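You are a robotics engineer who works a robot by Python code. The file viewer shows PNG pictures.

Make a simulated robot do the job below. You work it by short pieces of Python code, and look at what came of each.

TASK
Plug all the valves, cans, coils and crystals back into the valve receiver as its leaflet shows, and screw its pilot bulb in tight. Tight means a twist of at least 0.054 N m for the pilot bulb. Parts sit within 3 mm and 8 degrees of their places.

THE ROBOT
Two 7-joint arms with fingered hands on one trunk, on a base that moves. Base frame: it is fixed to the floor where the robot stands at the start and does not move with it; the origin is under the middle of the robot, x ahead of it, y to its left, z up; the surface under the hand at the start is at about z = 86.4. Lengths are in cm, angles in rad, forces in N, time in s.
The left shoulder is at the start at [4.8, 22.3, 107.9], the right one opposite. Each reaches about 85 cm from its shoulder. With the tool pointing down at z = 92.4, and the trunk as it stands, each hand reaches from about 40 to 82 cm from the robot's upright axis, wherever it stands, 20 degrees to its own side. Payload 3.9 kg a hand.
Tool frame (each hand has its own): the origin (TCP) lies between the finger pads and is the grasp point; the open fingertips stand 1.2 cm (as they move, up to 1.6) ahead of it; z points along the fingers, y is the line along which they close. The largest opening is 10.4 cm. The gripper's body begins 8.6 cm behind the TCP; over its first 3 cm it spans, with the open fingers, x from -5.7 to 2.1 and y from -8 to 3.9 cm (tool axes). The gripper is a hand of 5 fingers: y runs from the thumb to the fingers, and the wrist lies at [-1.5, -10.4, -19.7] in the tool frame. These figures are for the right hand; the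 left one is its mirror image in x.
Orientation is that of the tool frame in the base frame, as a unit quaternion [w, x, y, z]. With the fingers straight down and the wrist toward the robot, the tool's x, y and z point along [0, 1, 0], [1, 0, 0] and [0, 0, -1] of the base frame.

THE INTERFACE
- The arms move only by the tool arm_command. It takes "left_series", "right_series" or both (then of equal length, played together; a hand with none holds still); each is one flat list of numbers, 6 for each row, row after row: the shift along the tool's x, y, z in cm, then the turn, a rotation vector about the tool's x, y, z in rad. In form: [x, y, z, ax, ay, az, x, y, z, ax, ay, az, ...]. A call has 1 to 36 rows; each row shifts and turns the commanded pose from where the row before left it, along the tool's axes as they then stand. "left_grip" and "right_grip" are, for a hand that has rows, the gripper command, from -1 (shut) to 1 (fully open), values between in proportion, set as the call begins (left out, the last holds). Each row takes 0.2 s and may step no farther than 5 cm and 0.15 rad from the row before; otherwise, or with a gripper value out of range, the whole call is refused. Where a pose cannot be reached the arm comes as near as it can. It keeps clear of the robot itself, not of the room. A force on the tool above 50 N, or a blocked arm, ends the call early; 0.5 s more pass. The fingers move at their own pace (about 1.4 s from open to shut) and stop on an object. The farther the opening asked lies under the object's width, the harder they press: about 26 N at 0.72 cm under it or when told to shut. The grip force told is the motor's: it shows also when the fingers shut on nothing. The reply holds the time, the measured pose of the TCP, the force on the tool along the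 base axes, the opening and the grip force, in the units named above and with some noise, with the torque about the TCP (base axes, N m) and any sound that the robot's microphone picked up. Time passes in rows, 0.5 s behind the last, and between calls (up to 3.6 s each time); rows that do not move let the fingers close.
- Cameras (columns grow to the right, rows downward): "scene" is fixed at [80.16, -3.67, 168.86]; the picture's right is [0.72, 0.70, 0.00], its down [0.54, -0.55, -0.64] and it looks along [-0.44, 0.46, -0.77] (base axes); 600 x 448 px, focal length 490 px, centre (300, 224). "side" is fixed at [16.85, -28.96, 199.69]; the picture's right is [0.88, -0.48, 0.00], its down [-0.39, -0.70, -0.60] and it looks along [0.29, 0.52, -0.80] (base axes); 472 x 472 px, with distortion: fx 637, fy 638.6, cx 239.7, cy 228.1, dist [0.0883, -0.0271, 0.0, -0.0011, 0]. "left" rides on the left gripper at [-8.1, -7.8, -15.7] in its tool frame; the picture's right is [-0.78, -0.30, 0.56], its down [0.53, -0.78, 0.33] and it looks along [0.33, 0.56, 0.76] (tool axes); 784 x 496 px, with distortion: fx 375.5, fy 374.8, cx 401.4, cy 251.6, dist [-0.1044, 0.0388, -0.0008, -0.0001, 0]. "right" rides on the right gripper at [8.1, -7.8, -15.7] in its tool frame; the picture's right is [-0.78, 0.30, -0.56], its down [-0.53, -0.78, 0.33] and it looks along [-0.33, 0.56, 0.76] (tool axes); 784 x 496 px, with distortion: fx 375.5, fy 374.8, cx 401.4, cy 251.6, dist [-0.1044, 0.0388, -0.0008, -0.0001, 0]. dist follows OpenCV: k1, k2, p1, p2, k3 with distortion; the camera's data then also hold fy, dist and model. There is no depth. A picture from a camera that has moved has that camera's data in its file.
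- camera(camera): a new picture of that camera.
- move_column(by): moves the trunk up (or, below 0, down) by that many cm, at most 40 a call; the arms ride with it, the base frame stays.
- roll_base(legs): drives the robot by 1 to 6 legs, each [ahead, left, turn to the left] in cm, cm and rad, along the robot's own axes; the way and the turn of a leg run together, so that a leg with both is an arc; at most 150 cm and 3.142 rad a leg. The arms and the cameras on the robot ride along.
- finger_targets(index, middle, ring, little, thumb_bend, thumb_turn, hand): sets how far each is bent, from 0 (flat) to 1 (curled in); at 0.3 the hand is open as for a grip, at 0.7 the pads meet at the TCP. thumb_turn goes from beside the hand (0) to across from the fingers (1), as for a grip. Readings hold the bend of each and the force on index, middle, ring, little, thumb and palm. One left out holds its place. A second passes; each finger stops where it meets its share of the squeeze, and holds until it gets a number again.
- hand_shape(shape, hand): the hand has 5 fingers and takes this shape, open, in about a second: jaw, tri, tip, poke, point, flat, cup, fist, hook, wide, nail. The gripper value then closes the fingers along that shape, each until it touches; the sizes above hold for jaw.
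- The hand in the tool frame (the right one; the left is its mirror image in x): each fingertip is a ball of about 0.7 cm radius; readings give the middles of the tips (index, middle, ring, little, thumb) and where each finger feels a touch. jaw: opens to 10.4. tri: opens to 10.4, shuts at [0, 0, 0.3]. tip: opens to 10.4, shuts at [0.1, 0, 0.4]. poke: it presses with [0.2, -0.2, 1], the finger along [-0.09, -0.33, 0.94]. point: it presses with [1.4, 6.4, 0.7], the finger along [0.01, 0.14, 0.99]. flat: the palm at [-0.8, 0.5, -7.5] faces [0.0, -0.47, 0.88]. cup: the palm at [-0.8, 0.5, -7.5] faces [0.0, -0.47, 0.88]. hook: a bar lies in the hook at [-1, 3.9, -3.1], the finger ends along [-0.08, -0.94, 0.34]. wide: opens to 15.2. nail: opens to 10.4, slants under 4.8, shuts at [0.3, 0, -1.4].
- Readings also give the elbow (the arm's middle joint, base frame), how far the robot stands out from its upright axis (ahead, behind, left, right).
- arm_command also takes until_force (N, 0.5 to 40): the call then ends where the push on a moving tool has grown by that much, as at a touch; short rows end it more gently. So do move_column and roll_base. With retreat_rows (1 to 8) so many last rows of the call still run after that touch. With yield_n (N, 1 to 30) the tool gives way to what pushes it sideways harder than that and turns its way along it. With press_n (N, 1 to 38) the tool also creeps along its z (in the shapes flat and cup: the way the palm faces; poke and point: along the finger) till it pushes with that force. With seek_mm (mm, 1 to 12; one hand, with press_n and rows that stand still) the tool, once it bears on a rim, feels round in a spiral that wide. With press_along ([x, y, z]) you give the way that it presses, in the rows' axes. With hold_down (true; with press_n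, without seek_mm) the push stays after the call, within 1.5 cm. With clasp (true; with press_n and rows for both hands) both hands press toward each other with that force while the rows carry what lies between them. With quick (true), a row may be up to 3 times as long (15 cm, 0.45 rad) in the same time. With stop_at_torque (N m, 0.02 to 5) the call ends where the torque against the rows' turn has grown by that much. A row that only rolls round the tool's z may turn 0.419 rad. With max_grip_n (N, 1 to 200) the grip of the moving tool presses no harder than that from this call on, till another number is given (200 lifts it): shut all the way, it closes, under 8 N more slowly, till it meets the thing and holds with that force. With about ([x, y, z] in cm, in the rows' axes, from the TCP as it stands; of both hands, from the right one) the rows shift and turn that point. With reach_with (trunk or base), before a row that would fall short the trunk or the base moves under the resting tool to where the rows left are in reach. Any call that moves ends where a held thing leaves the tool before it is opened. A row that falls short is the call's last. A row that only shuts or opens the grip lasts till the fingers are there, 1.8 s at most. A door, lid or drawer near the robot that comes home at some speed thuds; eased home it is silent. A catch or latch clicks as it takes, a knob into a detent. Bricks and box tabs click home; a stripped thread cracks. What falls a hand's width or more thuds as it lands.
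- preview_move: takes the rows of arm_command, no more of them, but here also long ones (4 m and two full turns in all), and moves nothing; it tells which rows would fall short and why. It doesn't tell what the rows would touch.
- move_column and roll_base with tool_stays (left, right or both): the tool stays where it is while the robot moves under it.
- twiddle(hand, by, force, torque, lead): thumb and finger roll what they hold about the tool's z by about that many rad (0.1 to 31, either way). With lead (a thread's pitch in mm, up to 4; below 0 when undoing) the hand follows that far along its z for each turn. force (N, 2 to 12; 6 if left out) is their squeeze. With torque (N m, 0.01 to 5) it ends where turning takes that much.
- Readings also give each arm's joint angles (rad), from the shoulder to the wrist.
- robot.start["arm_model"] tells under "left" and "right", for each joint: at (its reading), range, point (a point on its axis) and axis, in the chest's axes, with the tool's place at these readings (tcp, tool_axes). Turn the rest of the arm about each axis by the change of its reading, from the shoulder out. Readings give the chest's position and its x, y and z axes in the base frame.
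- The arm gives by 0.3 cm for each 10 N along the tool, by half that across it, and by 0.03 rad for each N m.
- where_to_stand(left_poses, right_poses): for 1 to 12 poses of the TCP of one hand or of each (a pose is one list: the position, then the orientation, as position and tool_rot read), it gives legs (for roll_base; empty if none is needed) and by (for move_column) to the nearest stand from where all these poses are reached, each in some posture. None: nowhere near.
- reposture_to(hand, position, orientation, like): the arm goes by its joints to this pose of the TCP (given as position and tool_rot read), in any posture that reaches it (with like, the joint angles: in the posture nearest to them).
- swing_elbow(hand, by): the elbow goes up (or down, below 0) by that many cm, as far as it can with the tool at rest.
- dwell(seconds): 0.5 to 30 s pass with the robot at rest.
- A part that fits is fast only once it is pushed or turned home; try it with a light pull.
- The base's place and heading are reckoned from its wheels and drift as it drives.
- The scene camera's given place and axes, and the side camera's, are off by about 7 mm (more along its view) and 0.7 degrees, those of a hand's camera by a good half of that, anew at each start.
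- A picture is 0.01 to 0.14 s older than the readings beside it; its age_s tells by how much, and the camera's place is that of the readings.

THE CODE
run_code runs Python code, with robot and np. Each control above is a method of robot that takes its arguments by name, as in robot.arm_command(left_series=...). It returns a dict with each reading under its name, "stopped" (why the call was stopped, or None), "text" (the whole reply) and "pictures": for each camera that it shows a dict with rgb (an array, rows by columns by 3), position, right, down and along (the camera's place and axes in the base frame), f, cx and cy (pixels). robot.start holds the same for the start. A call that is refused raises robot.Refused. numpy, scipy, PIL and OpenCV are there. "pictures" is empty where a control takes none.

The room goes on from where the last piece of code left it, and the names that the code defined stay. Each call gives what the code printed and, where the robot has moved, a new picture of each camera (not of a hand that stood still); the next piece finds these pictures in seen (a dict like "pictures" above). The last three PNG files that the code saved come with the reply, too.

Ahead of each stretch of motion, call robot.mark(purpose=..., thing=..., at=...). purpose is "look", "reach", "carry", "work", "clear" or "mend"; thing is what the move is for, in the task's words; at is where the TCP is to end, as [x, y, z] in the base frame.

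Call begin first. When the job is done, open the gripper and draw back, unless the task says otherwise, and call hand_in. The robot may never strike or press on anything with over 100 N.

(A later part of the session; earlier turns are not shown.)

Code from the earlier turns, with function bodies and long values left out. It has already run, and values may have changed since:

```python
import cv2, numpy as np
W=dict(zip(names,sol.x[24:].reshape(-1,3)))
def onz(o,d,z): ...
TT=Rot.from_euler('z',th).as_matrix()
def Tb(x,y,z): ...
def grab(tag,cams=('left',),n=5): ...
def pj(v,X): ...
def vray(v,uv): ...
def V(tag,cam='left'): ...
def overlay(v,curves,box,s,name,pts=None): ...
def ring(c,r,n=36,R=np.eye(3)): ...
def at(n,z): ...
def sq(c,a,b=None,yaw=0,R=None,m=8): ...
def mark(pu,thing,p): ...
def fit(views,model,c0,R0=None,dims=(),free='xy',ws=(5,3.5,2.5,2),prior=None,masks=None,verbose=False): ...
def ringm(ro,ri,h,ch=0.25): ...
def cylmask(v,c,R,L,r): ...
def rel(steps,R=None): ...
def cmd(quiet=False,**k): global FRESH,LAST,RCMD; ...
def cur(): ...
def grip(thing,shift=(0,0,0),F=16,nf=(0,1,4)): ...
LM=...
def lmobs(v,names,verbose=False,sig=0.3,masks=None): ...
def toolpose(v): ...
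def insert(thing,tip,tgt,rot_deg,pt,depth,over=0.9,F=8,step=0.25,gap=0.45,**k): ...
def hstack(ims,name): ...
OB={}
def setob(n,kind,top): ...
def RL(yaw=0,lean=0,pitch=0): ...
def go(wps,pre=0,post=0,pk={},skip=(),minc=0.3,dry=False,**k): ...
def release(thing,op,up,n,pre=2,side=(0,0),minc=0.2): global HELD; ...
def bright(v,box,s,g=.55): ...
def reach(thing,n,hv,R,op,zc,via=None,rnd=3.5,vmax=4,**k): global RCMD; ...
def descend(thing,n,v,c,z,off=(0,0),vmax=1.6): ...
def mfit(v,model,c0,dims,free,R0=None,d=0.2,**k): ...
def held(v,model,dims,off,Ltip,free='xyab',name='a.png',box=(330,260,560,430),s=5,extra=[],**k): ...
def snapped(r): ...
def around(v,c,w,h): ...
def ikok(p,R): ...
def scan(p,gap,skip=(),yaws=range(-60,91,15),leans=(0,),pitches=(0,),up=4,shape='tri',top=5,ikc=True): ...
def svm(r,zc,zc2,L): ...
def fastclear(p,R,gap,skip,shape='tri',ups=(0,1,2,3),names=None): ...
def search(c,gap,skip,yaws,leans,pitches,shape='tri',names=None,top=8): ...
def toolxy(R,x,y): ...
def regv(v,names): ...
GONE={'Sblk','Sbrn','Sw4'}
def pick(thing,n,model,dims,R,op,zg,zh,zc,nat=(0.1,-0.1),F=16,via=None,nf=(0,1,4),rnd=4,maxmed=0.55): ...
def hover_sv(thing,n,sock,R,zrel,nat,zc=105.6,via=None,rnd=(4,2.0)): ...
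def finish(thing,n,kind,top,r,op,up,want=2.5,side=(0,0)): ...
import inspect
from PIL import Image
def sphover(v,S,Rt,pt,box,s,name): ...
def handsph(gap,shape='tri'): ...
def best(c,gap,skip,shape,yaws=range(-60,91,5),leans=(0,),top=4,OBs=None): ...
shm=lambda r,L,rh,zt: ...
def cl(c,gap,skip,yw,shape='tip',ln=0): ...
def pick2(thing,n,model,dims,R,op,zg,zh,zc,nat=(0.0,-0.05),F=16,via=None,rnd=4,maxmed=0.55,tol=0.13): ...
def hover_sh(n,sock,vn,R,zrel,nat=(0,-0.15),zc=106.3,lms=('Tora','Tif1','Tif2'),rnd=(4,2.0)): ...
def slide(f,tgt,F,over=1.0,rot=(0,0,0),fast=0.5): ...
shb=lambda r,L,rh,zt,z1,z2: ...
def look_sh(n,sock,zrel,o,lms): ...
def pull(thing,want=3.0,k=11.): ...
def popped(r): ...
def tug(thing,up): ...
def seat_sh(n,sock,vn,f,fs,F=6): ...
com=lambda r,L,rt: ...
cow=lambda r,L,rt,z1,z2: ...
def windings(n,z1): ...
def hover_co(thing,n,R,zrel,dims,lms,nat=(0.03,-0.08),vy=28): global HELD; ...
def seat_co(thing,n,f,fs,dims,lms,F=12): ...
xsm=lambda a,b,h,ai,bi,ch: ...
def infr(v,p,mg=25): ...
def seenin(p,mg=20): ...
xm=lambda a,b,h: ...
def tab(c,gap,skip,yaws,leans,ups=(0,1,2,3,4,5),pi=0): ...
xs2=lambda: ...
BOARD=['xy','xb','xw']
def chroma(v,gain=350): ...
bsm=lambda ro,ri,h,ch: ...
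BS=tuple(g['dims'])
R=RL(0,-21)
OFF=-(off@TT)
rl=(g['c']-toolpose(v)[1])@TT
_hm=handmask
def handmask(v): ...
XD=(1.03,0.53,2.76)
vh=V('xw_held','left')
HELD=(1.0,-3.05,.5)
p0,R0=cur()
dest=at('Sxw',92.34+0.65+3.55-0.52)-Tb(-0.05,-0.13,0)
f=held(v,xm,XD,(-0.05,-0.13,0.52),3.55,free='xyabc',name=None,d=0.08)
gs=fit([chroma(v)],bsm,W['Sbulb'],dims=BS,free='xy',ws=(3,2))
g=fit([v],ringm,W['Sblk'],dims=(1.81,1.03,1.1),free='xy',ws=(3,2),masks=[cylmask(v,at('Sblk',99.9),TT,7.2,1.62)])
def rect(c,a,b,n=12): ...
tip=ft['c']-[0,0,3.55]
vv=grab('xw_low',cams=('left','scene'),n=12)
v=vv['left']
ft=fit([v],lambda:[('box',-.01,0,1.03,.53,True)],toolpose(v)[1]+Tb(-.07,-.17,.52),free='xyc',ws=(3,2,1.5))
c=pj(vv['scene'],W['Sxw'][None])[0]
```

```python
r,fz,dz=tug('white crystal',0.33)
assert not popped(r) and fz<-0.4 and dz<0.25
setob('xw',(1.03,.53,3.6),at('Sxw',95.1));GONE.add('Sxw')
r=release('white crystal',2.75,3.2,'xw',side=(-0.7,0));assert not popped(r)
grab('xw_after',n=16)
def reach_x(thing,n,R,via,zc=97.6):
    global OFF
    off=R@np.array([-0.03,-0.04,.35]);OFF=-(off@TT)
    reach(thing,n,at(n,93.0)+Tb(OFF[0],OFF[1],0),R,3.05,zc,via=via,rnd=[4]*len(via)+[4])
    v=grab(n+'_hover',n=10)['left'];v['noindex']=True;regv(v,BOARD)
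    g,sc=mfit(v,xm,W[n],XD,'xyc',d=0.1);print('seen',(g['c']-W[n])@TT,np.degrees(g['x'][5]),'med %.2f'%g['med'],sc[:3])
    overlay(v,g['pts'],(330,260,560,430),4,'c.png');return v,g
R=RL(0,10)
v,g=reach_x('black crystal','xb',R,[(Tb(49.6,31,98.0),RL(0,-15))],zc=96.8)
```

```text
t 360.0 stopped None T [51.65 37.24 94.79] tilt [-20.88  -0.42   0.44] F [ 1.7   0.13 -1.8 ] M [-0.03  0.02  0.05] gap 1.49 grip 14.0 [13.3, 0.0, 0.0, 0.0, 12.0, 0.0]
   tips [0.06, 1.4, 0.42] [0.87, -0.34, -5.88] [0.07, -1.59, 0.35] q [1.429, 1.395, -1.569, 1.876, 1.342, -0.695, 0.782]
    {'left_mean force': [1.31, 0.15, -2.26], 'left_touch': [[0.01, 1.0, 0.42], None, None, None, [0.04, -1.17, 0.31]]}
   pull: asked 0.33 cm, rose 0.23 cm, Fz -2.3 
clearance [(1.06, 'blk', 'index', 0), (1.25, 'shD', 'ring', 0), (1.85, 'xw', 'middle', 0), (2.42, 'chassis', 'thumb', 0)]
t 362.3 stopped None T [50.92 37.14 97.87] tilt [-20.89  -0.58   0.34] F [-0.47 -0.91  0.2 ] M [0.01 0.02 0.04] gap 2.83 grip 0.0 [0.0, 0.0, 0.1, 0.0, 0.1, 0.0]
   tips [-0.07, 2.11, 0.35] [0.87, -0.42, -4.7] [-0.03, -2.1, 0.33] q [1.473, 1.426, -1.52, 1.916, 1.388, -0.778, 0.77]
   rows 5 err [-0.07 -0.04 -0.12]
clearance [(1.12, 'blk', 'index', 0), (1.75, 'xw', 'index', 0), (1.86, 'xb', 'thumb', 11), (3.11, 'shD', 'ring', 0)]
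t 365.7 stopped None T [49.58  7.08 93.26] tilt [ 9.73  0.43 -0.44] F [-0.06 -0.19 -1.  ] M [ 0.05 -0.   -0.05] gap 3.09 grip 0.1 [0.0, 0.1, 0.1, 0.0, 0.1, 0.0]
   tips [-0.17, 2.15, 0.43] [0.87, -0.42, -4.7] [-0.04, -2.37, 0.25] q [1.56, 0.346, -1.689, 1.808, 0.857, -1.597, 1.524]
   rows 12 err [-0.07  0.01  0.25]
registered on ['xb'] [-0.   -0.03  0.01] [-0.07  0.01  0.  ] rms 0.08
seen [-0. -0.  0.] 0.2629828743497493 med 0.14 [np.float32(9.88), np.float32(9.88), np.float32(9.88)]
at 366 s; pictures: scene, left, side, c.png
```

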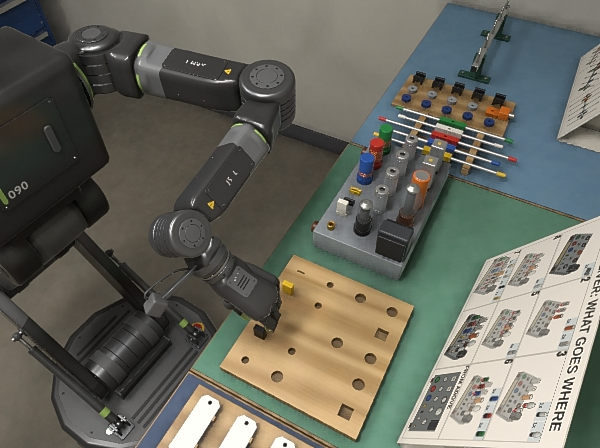

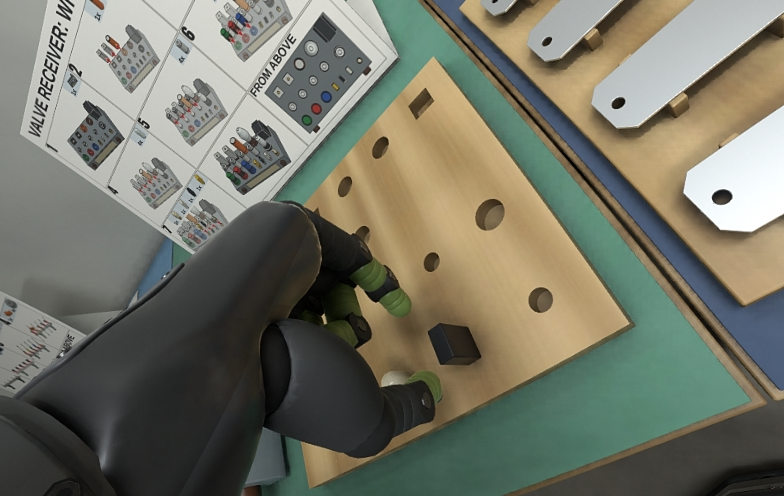

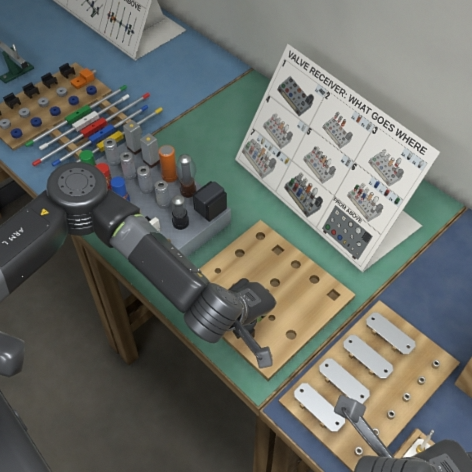

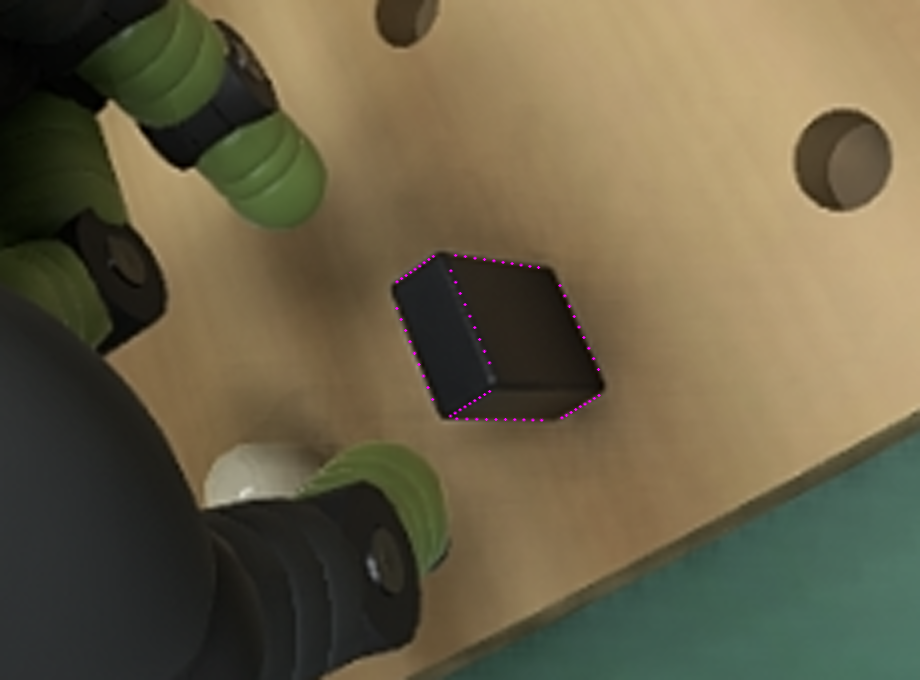

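```python
va=V('xw_after','left');va['noindex']=True
ga=fit([va],lambda:xm(*XD)+[('box',-3.58,-2.76,1.19,.595)],at('Sxw',95.1),free='xy',ws=(3,2));gb=fit([va],xm,ga['c'],dims=XD,free='z',ws=(2.5,2));print('white seated',ga['c']@TT,gb['c']@TT,ga['med'])
hstack([overlay(va,ga['pts'],(395,305,475,395),9,None),bright(va,(395,305,475,395),9,.8)],'a.png')
def take_x(thing,n,v,g):
    descend(thing,n,v,g['c'],89.5+OFF[2],off=OFF[:2],vmax=1.4)
    v=grab(n+'_pre',n=10)['left'];v['noindex']=True;regv(v,BOARD)
    g,sc=mfit(v,xm,W[n],XD,'xy',d=0.1);rl=(g['c']-toolpose(v)[1])@TT
    sh=(rl+OFF)*[1,1,0];print('rel',rl,'shift',sh,'med %.2f'%g['med'])
    overlay(v,g['pts'],(350,280,480,410),6,'b.png')
    if abs(sh[1])<0.1 and abs(sh[0])<0.2: sh*=0
    assert np.linalg.norm(sh)<0.4
    assert grip(thing,sh,F=14,nf=(0,4))
    v=grab(n+'_held',n=10)['left'];v['noindex']=True
    f=held(v,xm,XD,rl-sh,3.55,free='xyabc',name=None,d=0.08)
    hstack([overlay(v,f['pts'],(370,290,470,400),7,None),bright(v,(370,290,470,400),7,.6)],'c.png')
    return f,(f['c']-f['pt'])@TT
f0,rl=take_x('black crystal','xb',v,g)
```

```text
white seated [51.56 37.16 95.1 ] [51.56 37.16 95.1 ] 0.1278981693070635
clearance [(1.37, 'board', 'thumb', 3), (1.53, 'xb', 'middle', 3), (3.73, 'bulb', 'ring', 3), (6.52, 'xy', 'little', 3)]
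t 366.8 stopped None T [49.42  6.95 89.74] tilt [ 9.89  0.4  -0.35] F [-0.28 -0.23 -0.3 ] M [-0.02 -0.02  0.01] gap 3.09 grip 0.1 [0.0, 0.0, 0.0, 0.0, 0.0, 0.1]
   tips [-0.17, 2.15, 0.43] [0.87, -0.42, -4.7] [-0.04, -2.37, 0.25] q [1.496, 0.332, -1.724, 1.778, 0.789, -1.56, 1.546]
   rows 4 err [-0.27 -0.04 -0.04]
registered on ['xb'] [ 0.04 -0.01  0.  ] [-0.03 -0.13  0.02] rms 0.11
rel [0.1  0.15 0.52] shift [0.14 0.12 0.  ] med 0.15
t 368.3 stopped None T [49.67  7.08 89.68] tilt [ 9.89  0.4  -0.44] F [0.52 0.37 0.2 ] M [ 0.01  0.02 -0.04] gap 1.52 grip 13.9 [13.8, 0.0, 0.0, 0.1, 13.5, 0.0]
   tips [-0.04, 1.25, 0.35] [0.91, -0.32, -5.31] [0.01, -1.73, 0.32] q [1.496, 0.335, -1.724, 1.775, 0.787, -1.557, 1.541]
    {'left_mean force': [0.18, 0.09, 0.1], 'left_touch': [[0.0, 0.9, 0.38], None, None, None, [-0.01, -1.18, 0.24]]}
held: top [49.37  7.33 90.34] rel [-0.12  0.14  0.52] tilt [-2.65 -0.43 -0.96] tip [49.4   7.17 86.79] med 0.24 n 66 [np.float32(9.73), np.float32(9.66), np.float32(9.66), np.float32(9.64), np.float32(9.62)]
at 368 s; pictures: scene, left, side, a.png, b.png, c.png
```

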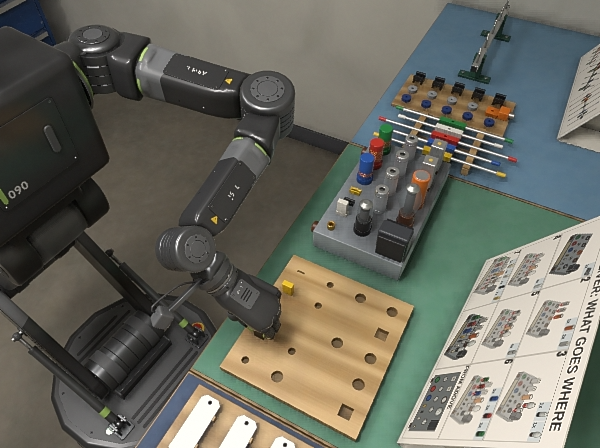

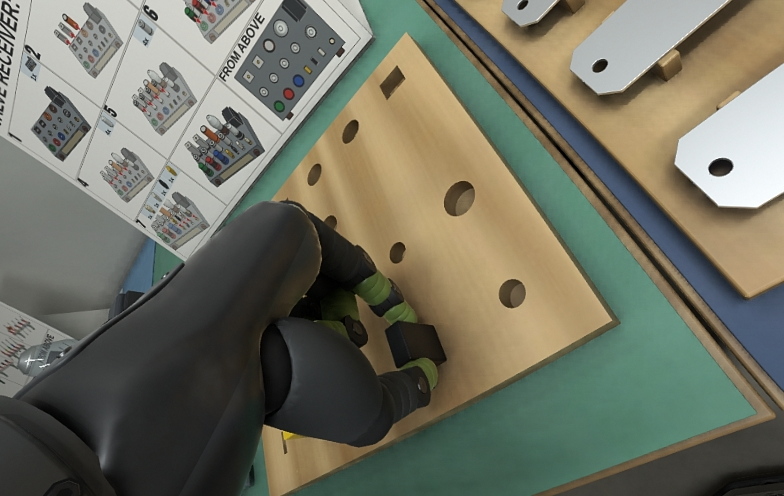

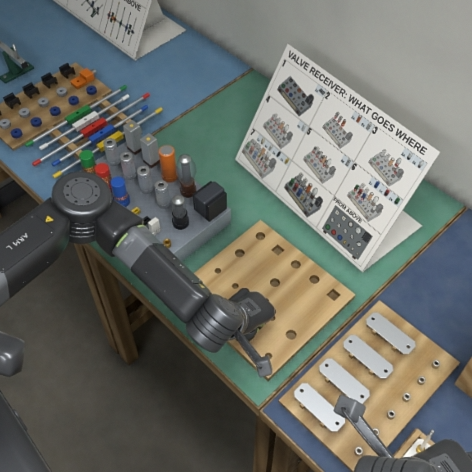

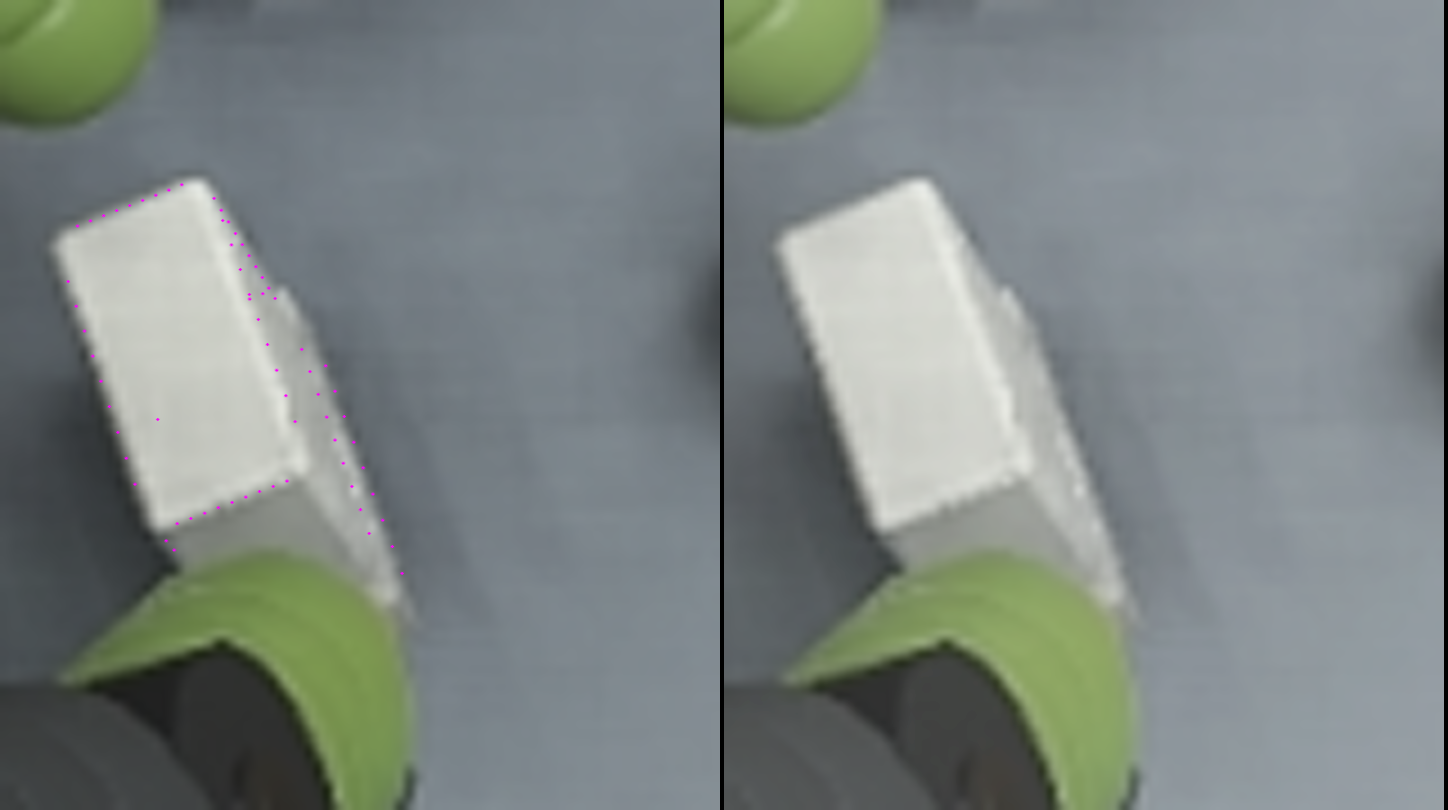

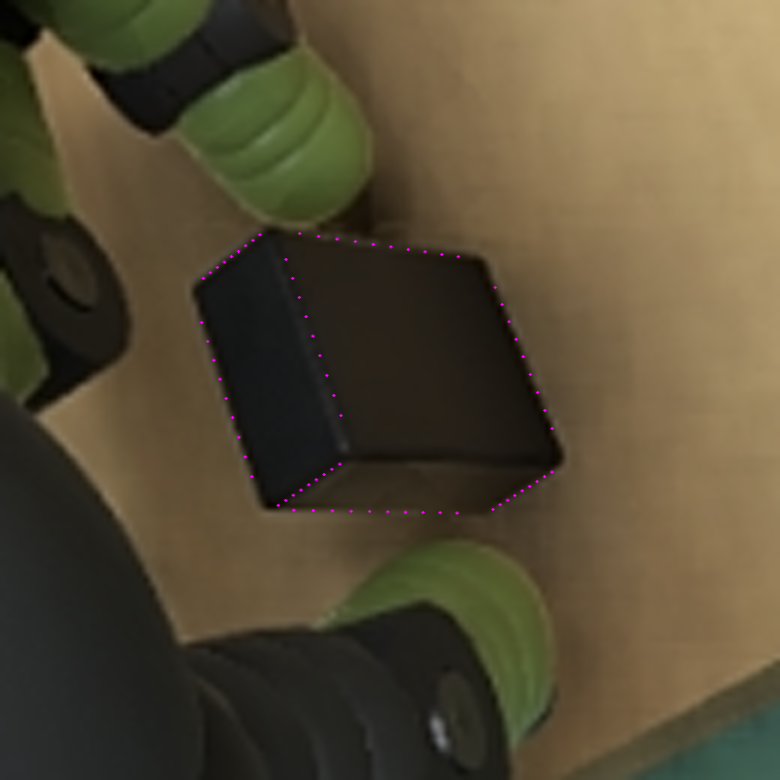

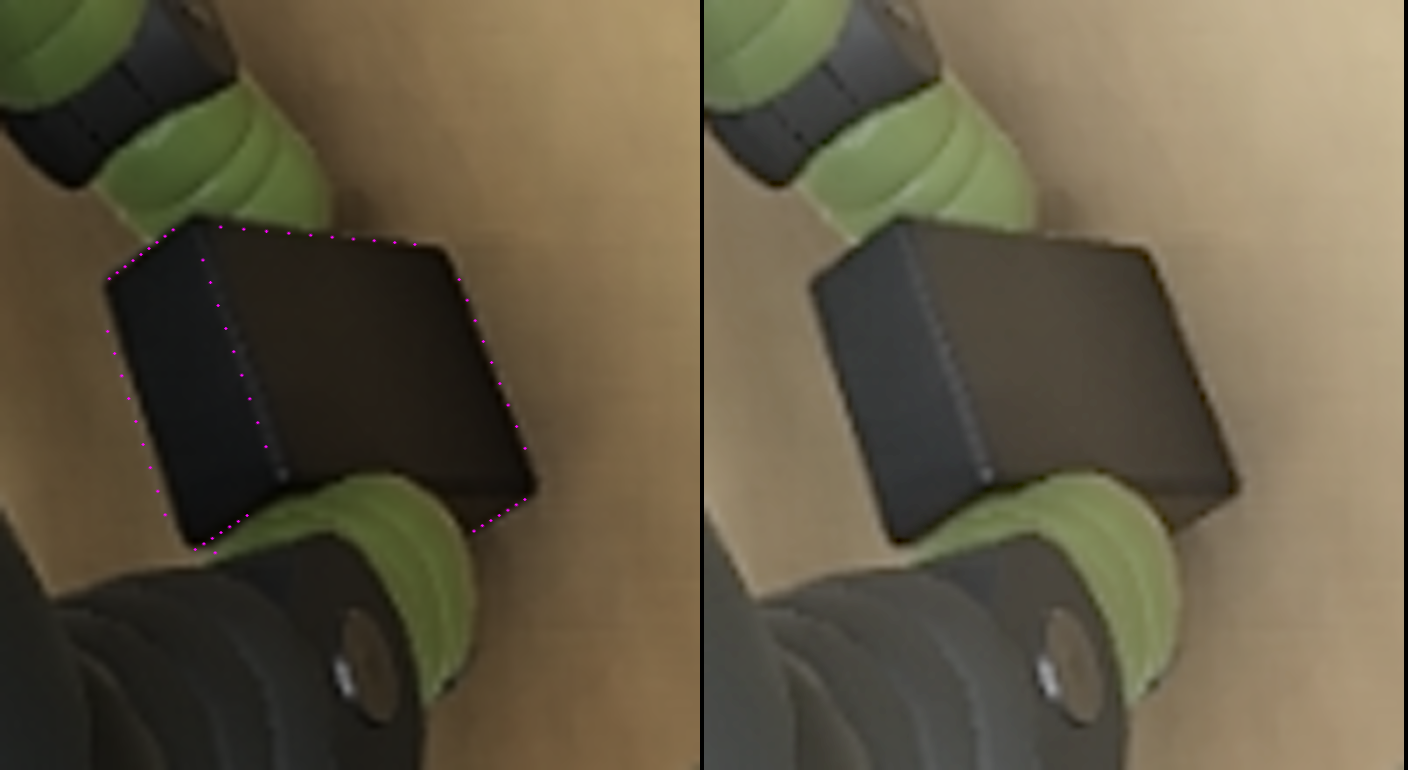

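```python
xo=lambda a,b,h:[('box',-h,0,a,b)]
vh=V('xb_held','left');f0=held(vh,xo,XD,(-0.04,0.03,0.52),3.55,free='xyabc',name=None,d=0.08);rl=(f0['c']-f0['pt'])@TT
W['xw']=at('Sxw',95.1);LM['xw']=(xo,XD);GONE.discard('xw');BOARD=['xy']
def hover_x(thing,n,R,rl,via,lms,zc=99.0):
    global HELD
    GONE.add(n);OB.pop(n);HELD=(1.0,-3.05,.5);sock='S'+n
    p0,R0=cur();dest=at(sock,92.34+0.7+3.55-rl[2])-Tb(rl[0],rl[1],0);mark('carry',thing,dest)
    go([(np.array([p0[0],p0[1],96.5]),R0)]+via+[(np.array([dest[0],dest[1],zc]),R),(dest,R)],pk=dict(vmax=3.6,v0=.3,acc=.55,v1=.3,rnd=[4]+[4]*len(via)+[1.8]))
    v=grab(n+'_ins',n=16)['left'];v['noindex']=True;regv(v,lms)
    f=held(v,xo,XD,rl,3.55,free='xyabc',name=None,d=0.08)
    mk=np.zeros(v['rgb'].shape[:2],np.uint8);P=np.array([[a*1.05,b*.55,z] for a in(-1,1) for b in(-1,1) for z in(0,-2.8)])@f['R'].T+f['c']
    cv2.fillConvexPoly(mk,cv2.convexHull(pj(v,P).round().astype(np.int32)),1);mk=cv2.dilate(mk,np.ones((5,5),np.uint8))
    fs=fit([v],xs2,W[sock],free='xy',masks=[mk],ws=(2.5,2));print('socket',fs['c']@TT,W[sock]@TT,fs['med'],fs['n'])
    blade=np.array([[x,0,-3.55] for x in np.linspace(-.75,.75,9)])@f['R'].T+f['c']
    hstack([overlay(v,f['pts']+fs['pts']+[blade],(375,295,485,395),8,None),bright(v,(375,295,485,395),8,.55)],'a.png')
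    return f,fs
f,fs=hover_x('black crystal','xb',R,rl,[(Tb(49.7,33.5,99.2),R)],('xw','TSw4','TSw3','Tora','Sblk'))
```

```text
held: top [49.39  7.22 90.34] rel [-0.1   0.03  0.52] tilt [ 0.19  0.27 -0.21] tip [49.38  7.23 86.79] med 0.06 n 50 [np.float32(10.0), np.float32(10.0), np.float32(10.0), np.float32(10.0), np.float32(10.0)]
clearance [(0.85, 'xw', 'held', 13), (1.5, 'board', 'thumb', 0), (1.5, 'chassis', 'held', 16), (1.77, 'shD', 'index', 16)]
t 372.8 stopped None T [52.07 40.48 96.17] tilt [10.15  0.45 -0.51] F [-0.32 -0.01 -0.8 ] M [ 0.01 -0.03 -0.01] gap 1.52 grip 14.1 [13.3, 0.0, 0.0, 0.0, 13.1, 0.0]
   tips [-0.04, 1.25, 0.35] [0.89, -0.26, -5.94] [0.01, -1.73, 0.32] q [1.613, 1.262, -1.665, 1.962, 0.944, -1.175, 0.867]
    {'left_touch': [[0.0, 0.86, 0.43], None, None, None, [0.06, -1.19, 0.36]]}
   rows 17 err [0.31 0.   0.05]
registered on ['xw'] [ 0.01 -0.   -0.  ] [-0.01 -0.03  0.01] rms 0.03
held: top [51.82 40.49 96.61] rel [-0.08  0.03  0.52] tilt [-0.12  0.58  0.9 ] tip [51.79 40.48 93.06] med 0.12 n 51 [np.float32(9.86), np.float32(9.85), np.float32(9.84), np.float32(9.83), np.float32(9.83)]
socket [51.53 40.43 92.34] [51.56 40.5  92.34] 0.1379583452166528 55
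at 373 s; pictures: scene, left, side, a.png
```

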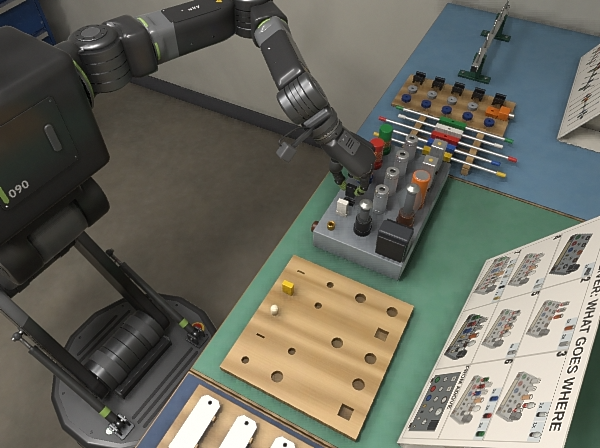

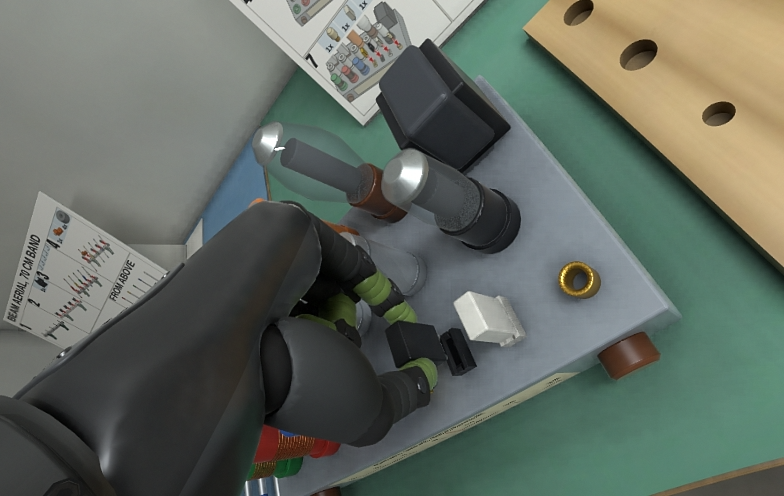

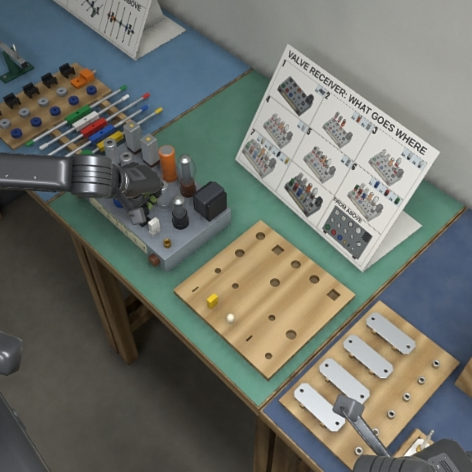

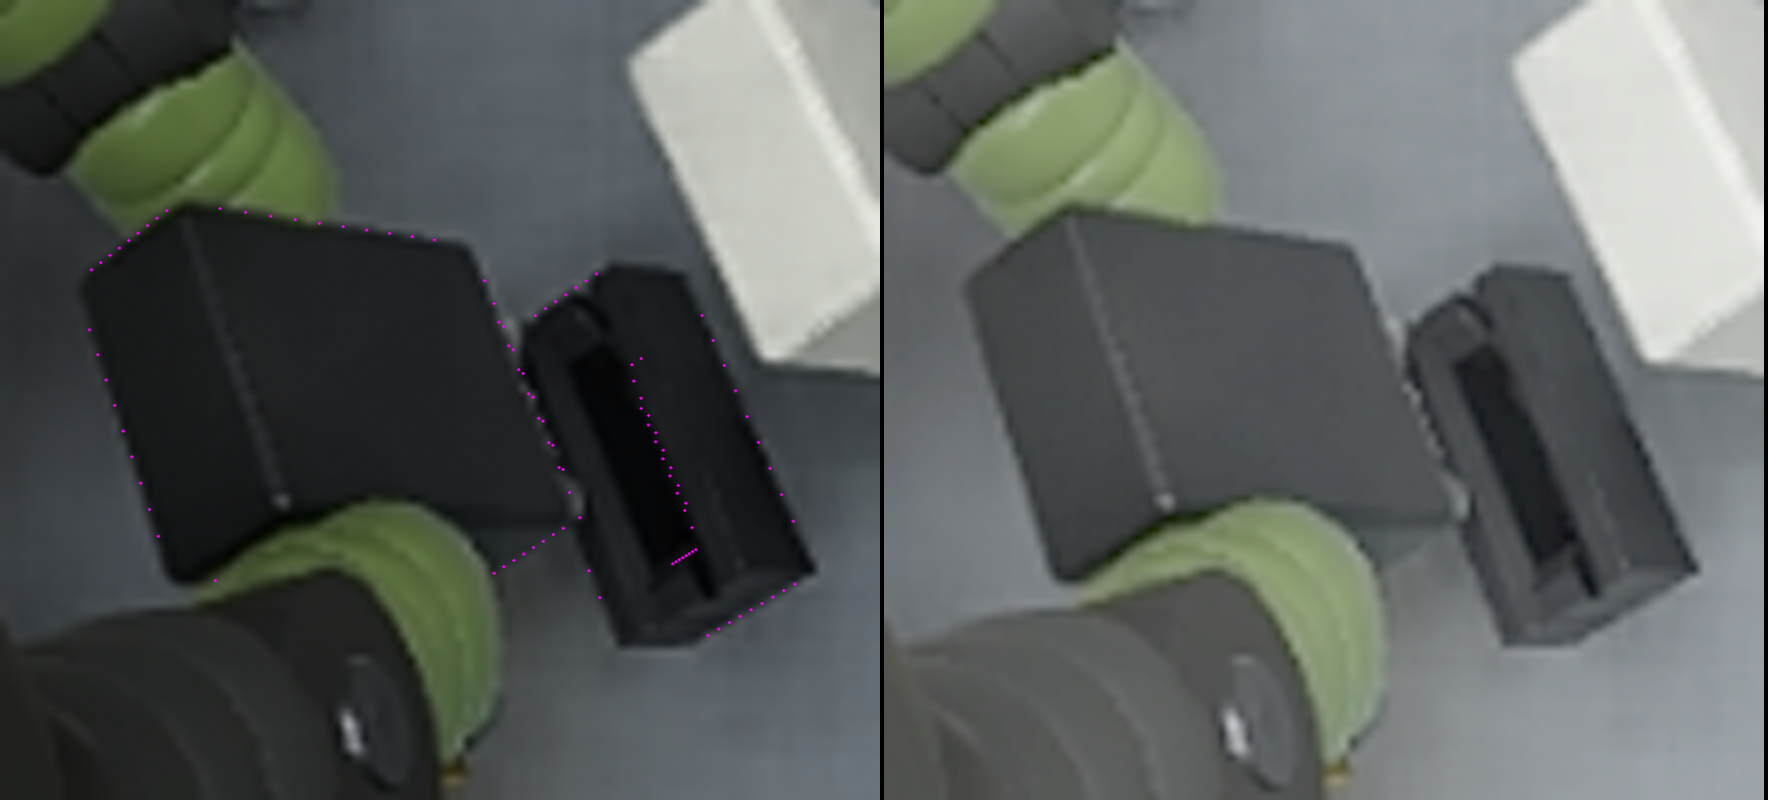

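```python
def seat_x(thing,n,f,fs,F=9):
    sock='S'+n
    rot=-f['tilt'] if np.abs(f['tilt']).max()>1.5 else (0,0,0)
    r=insert(thing,f['tip'],fs['c'],rot,f['pt'],0.79,F=F,over=0.9,step=0.2,gap=0.3)
    v=grab(n+'_low',n=12)['left'];v['noindex']=True
    mo=lambda a,b,h,z:[('box',-h+z,z,a,b),('box',-3.58,-2.76,1.19,.595)]
    g=fit([v],mo,at(sock,95.1),dims=XD+(0,),free='xy3',ws=(3,2));print('seated',g['c']@TT,'gap',g['dims'][3],g['med'])
    hstack([overlay(v,g['pts'],(375,295,485,395),8,None),bright(v,(375,295,485,395),8,.55)],'a.png')
    if not snapped(r): print('NO SNAP');return False
    f0=r['left_wrist_force'][2]
    r,fz,dz=tug(thing,float(np.clip((1.6+f0)/15,0.15,0.33)))
    return not popped(r) and fz<-0.6 and dz<0.28
ok=seat_x('black crystal','xb',f,fs);print(ok)
```

```text
shift [-0.26 -0.04 -0.72] seat TCP z about 94.58
t 375.6 stopped stopped in row 11 (left hand): the force on the tool changed by as much as was asked; the commanded pose now lies on the row's line, as far along as the tool got T [51.78 40.36 94.53] tilt [10.17  0.04 -0.35] F [-0.31  2.17  1.5 ] M [0.01 0.01 0.05] gap 1.52 grip 13.9 [13.9, 0.1, 0.0, 0.0, 14.3, 0.0]
   tips [-0.04, 1.25, 0.35] [0.89, -0.26, -5.94] [0.04, -1.65, 0.26] q [1.573, 1.264, -1.67, 1.969, 0.899, -1.148, 0.899]
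    ['heard: snap', "stopped in row 11 (left hand): the force on the tool changed by as much as was asked; the commanded pose now lies on the row's line, as far along as the tool got"]
    {'left_touch': [[0.03, 1.0, 0.43], None, None, None, [0.12, -1.18, 0.29]], 'heard': 'snap', 'stopped in row 11 (left hand)': "the force on the tool changed by as much as was asked; the commanded pose now lies on the row's line, as far along as the tool got"}
seated [51.53 40.65 95.1 ] gap 0.11971346127988002 0.17173010667978592
t 376.6 stopped None T [51.78 40.57 94.66] tilt [10.26  0.11 -0.02] F [-0.34  2.8   2.6 ] M [ 0.04 -0.03  0.03] gap 1.51 grip 14.3 [12.8, 0.1, 0.0, 0.0, 13.3, 0.0]
   tips [-0.3, 1.34, 0.46] [0.89, -0.26, -5.94] [-0.12, -1.75, 0.32] q [1.574, 1.265, -1.669, 1.969, 0.901, -1.15, 0.899]
    {'left_mean force': [-1.15, 2.51, 1.36], 'left_touch': [[-0.34, 0.81, 0.43], None, None, None, [-0.09, -1.14, 0.26]]}
   pull: asked 0.21 cm, rose 0.08 cm, Fz 1.4 
False
at 377 s; pictures: scene, left, side, a.png
```

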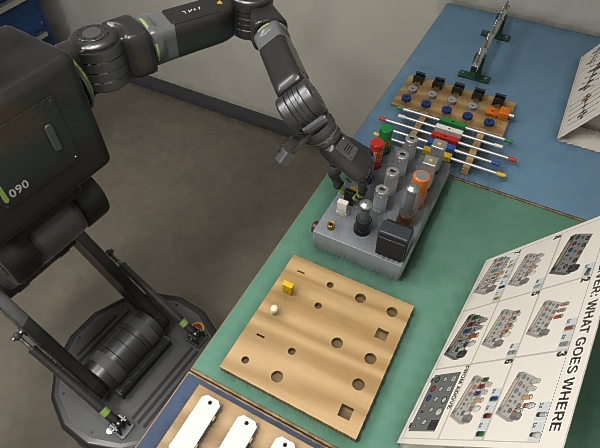

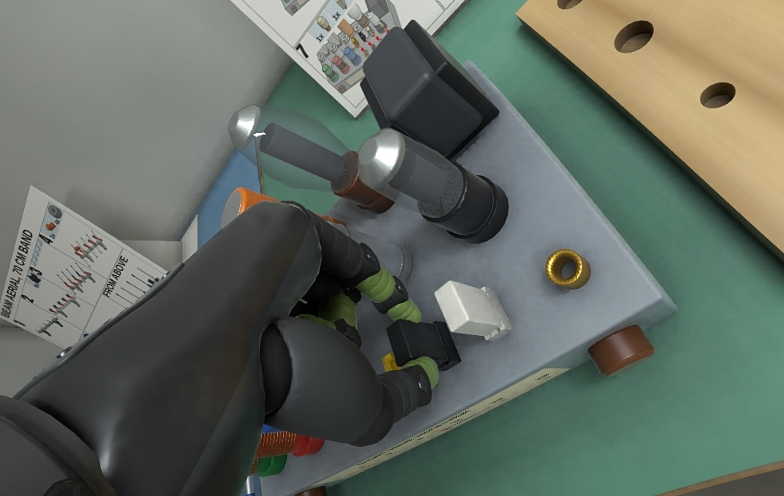

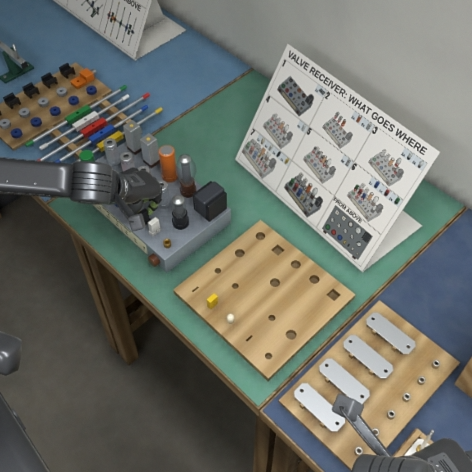

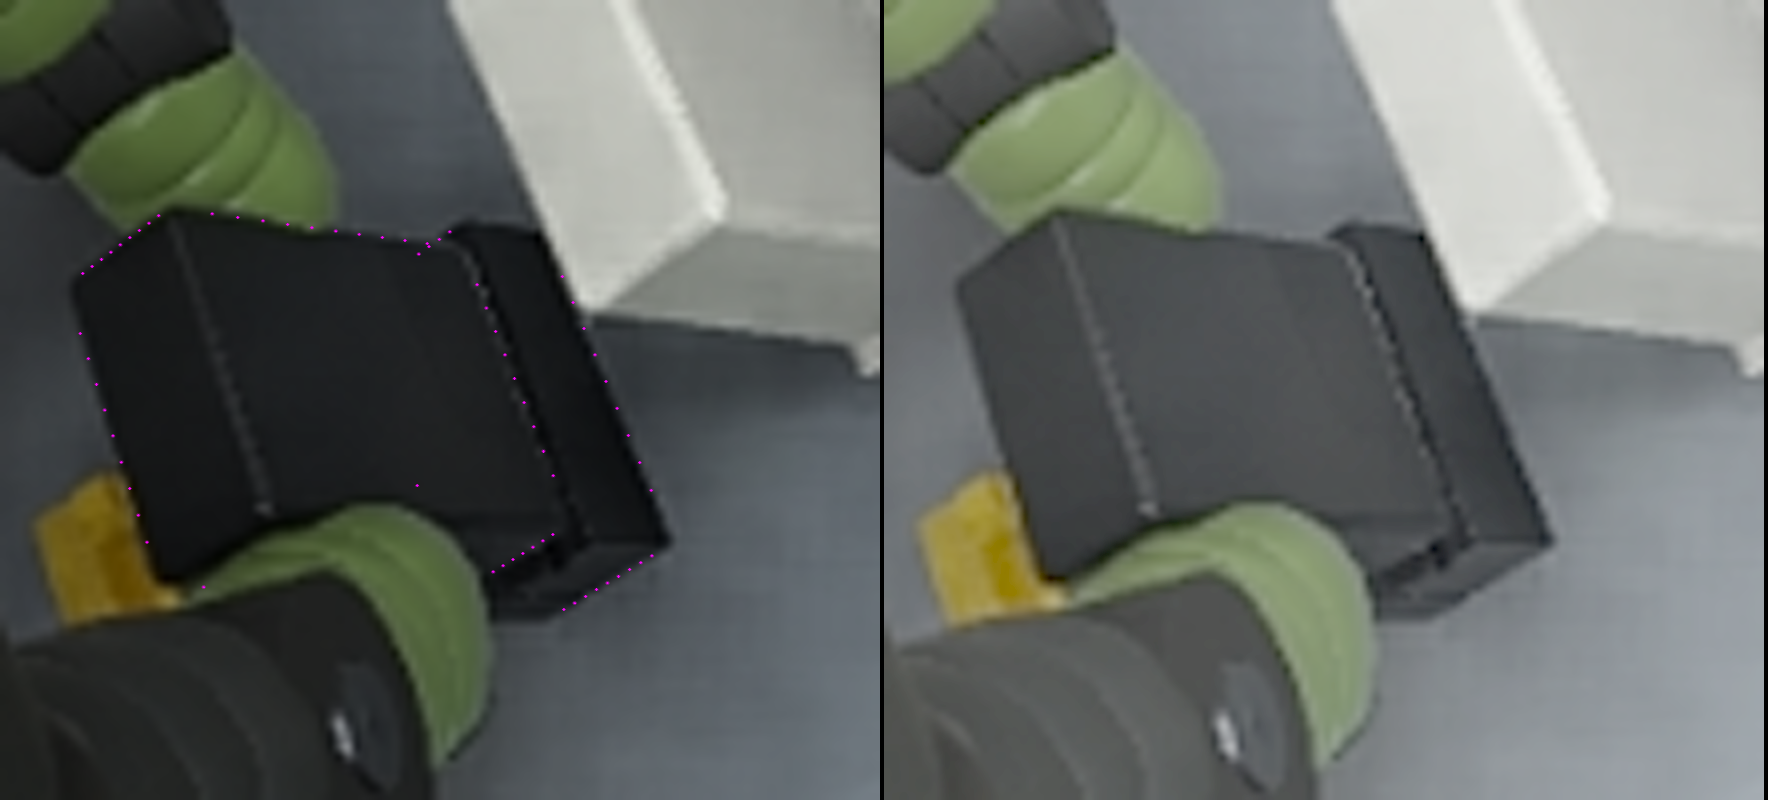

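```python
p0,_=cur();mark('work','black crystal',p0)
r=cmd(left_series=rel([(-0.02,0.05,0.11)]*2+[(0,0,0)]*3));print(cur()[0][2]-p0[2],popped(r))
v=grab('xb_tug',n=12)['left'];v['noindex']=True
mo=lambda a,b,h,z:[('box',-h+z,z,a,b),('box',-3.58,-2.76,1.19,.595)]
g=fit([v],mo,at('Sxb',95.1),dims=XD+(0.1,),free='xy3',ws=(3,2));print('seated',g['c']@TT,'gap',g['dims'][3],g['med'])
hstack([overlay(v,g['pts'],(375,295,485,395),8,None),bright(v,(375,295,485,395),8,.55)],'a.png')
```

```text
t 377.7 stopped None T [51.76 40.59 94.71] tilt [10.1   0.13 -0.18] F [ 0.48  1.32 -1.8 ] M [ 0.02 -0.09  0.02] gap 1.51 grip 13.7 [13.0, 0.0, 0.1, 0.0, 12.8, 0.0]
   tips [-0.27, 1.38, 0.37] [0.89, -0.26, -5.94] [-0.15, -1.66, 0.37] q [1.574, 1.269, -1.669, 1.97, 0.902, -1.152, 0.897]
    {'left_mean force': [-0.1, 2.29, -1.19], 'left_touch': [[-0.29, 1.08, 0.41], None, None, None, [-0.15, -1.09, 0.32]]}
-0.017130712243371704 False
seated [51.49 40.44 95.1 ] gap 0.08006498149416277 0.12302101121080715
at 378 s; pictures: scene, side, a.png
```

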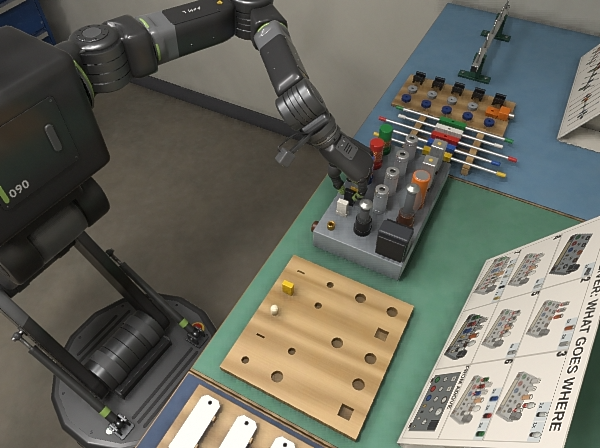

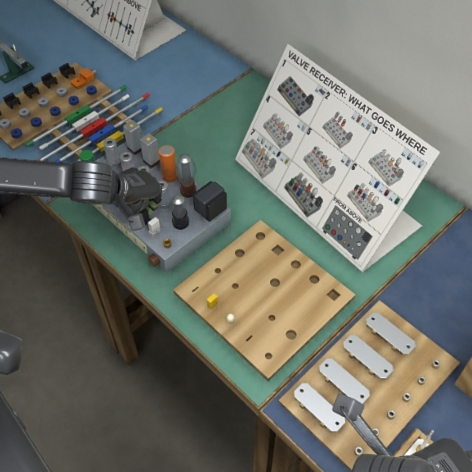

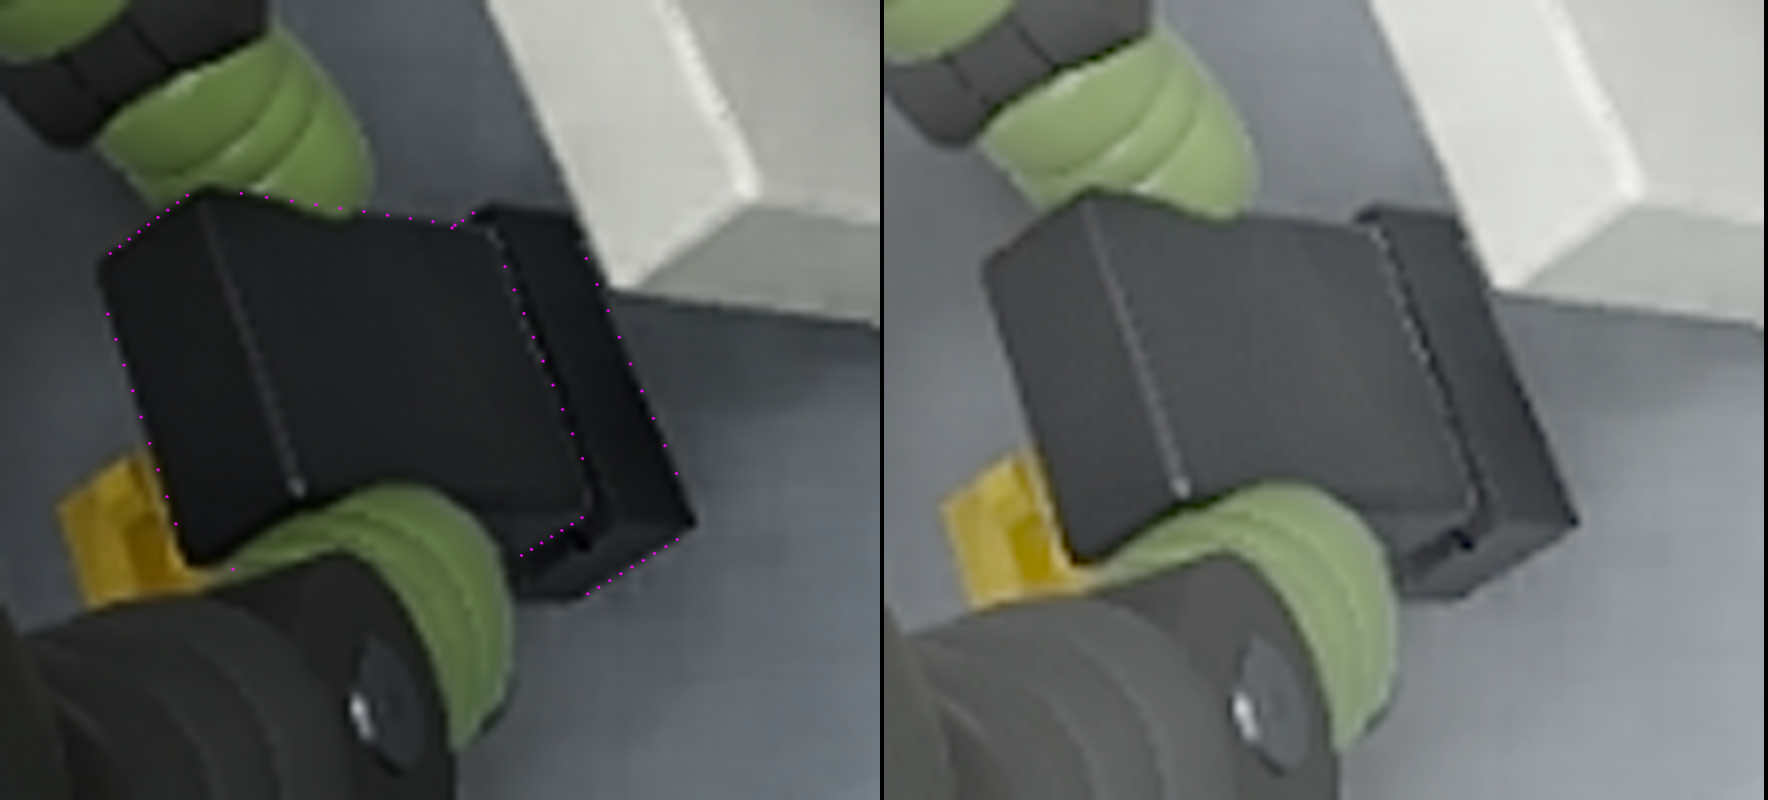

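```python
setob('xb',(1.03,.53,3.6),at('Sxb',95.18));GONE.add('Sxb')
tab(at('Sxy',94.3),2.6,(),(-6,-3,0),(22,26,30,34));tab(at('xy',89.5),3.05,('xy',),(0,),(22,26,30,34))
r=release('black crystal',2.75,3.3,'xb',side=(-0.8,0));assert not popped(r)
grab('xb_after',n=16);W['xb']=at('Sxb',95.18);LM['xb']=(xo,XD);GONE.discard('xb');W['xw']=at('Sxw',95.18)
LM['xy']=(xo,XD)
R=RL(0,28)
v,g=reach_x('yellow crystal','xy',R,[(Tb(49.4,33,98.2),RL(0,14))],zc=96.8)
```

```text
yaw -6 22:0.82 shD/ind | 26:0.87 shD/ind | 30:0.93 shD/ind | 34:1.00 shD/ind
    yaw -3 22:0.69 shD/ind | 26:0.71 shD/ind | 30:0.75 shD/ind | 34:0.80 shD/ind
    yaw 0 22:0.58 shD/ind | 26:0.58 shD/ind | 30:0.59 shD/ind | 34:0.62 shD/ind
    yaw 0 22:1.40 board/thu | 26:1.40 board/thu | 30:1.40 board/thu | 34:1.40 board/thu
clearance [(1.17, 'shD', 'middle', 0), (1.82, 'xb', 'middle', 0), (1.9, 'blk', 'index', 0), (2.3, 'chassis', 'thumb', 0)]
t 380.0 stopped None T [50.91 40.58 98.09] tilt [10.12  0.29 -0.18] F [-0.58 -0.56  1.  ] M [-0.01 -0.02 -0.02] gap 2.79 grip 0.0 [0.0, 0.0, 0.0, 0.0, 0.0, 0.0]
   tips [0.01, 2.02, 0.45] [0.88, -0.39, -4.68] [-0.03, -2.19, 0.28] q [1.627, 1.293, -1.62, 2.011, 0.97, -1.227, 0.853]
   rows 5 err [-0.06 -0.05  0.2 ]
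clearance [(1.58, 'blk', 'index', 1), (1.89, 'xy', 'thumb', 9), (1.92, 'xb', 'index', 0), (1.99, 'xw', 'index', 1)]
t 383.1 stopped None T [49.49 17.28 93.  ] tilt [27.63  0.22 -0.19] F [0.03 0.1  0.8 ] M [ 0.03  0.02 -0.01] gap 2.99 grip 0.1 [0.0, 0.0, 0.0, 0.0, 0.0, 0.1]
   tips [0.03, 2.26, 0.38] [0.88, -0.39, -4.68] [-0.08, -2.36, 0.37] q [1.553, 0.464, -1.745, 1.887, 0.784, -1.784, 1.34]
   rows 10 err [-0.09 -0.    0.07]
registered on ['xy'] [ 0.01  0.01 -0.  ] [ 0.03 -0.03  0.  ] rms 0.06
seen [-0.01  0.    0.  ] 1.6261407433136088 med 0.25 [np.float32(9.82), np.float32(9.82), np.float32(9.81)]
at 383 s; pictures: scene, left, side, c.png
```

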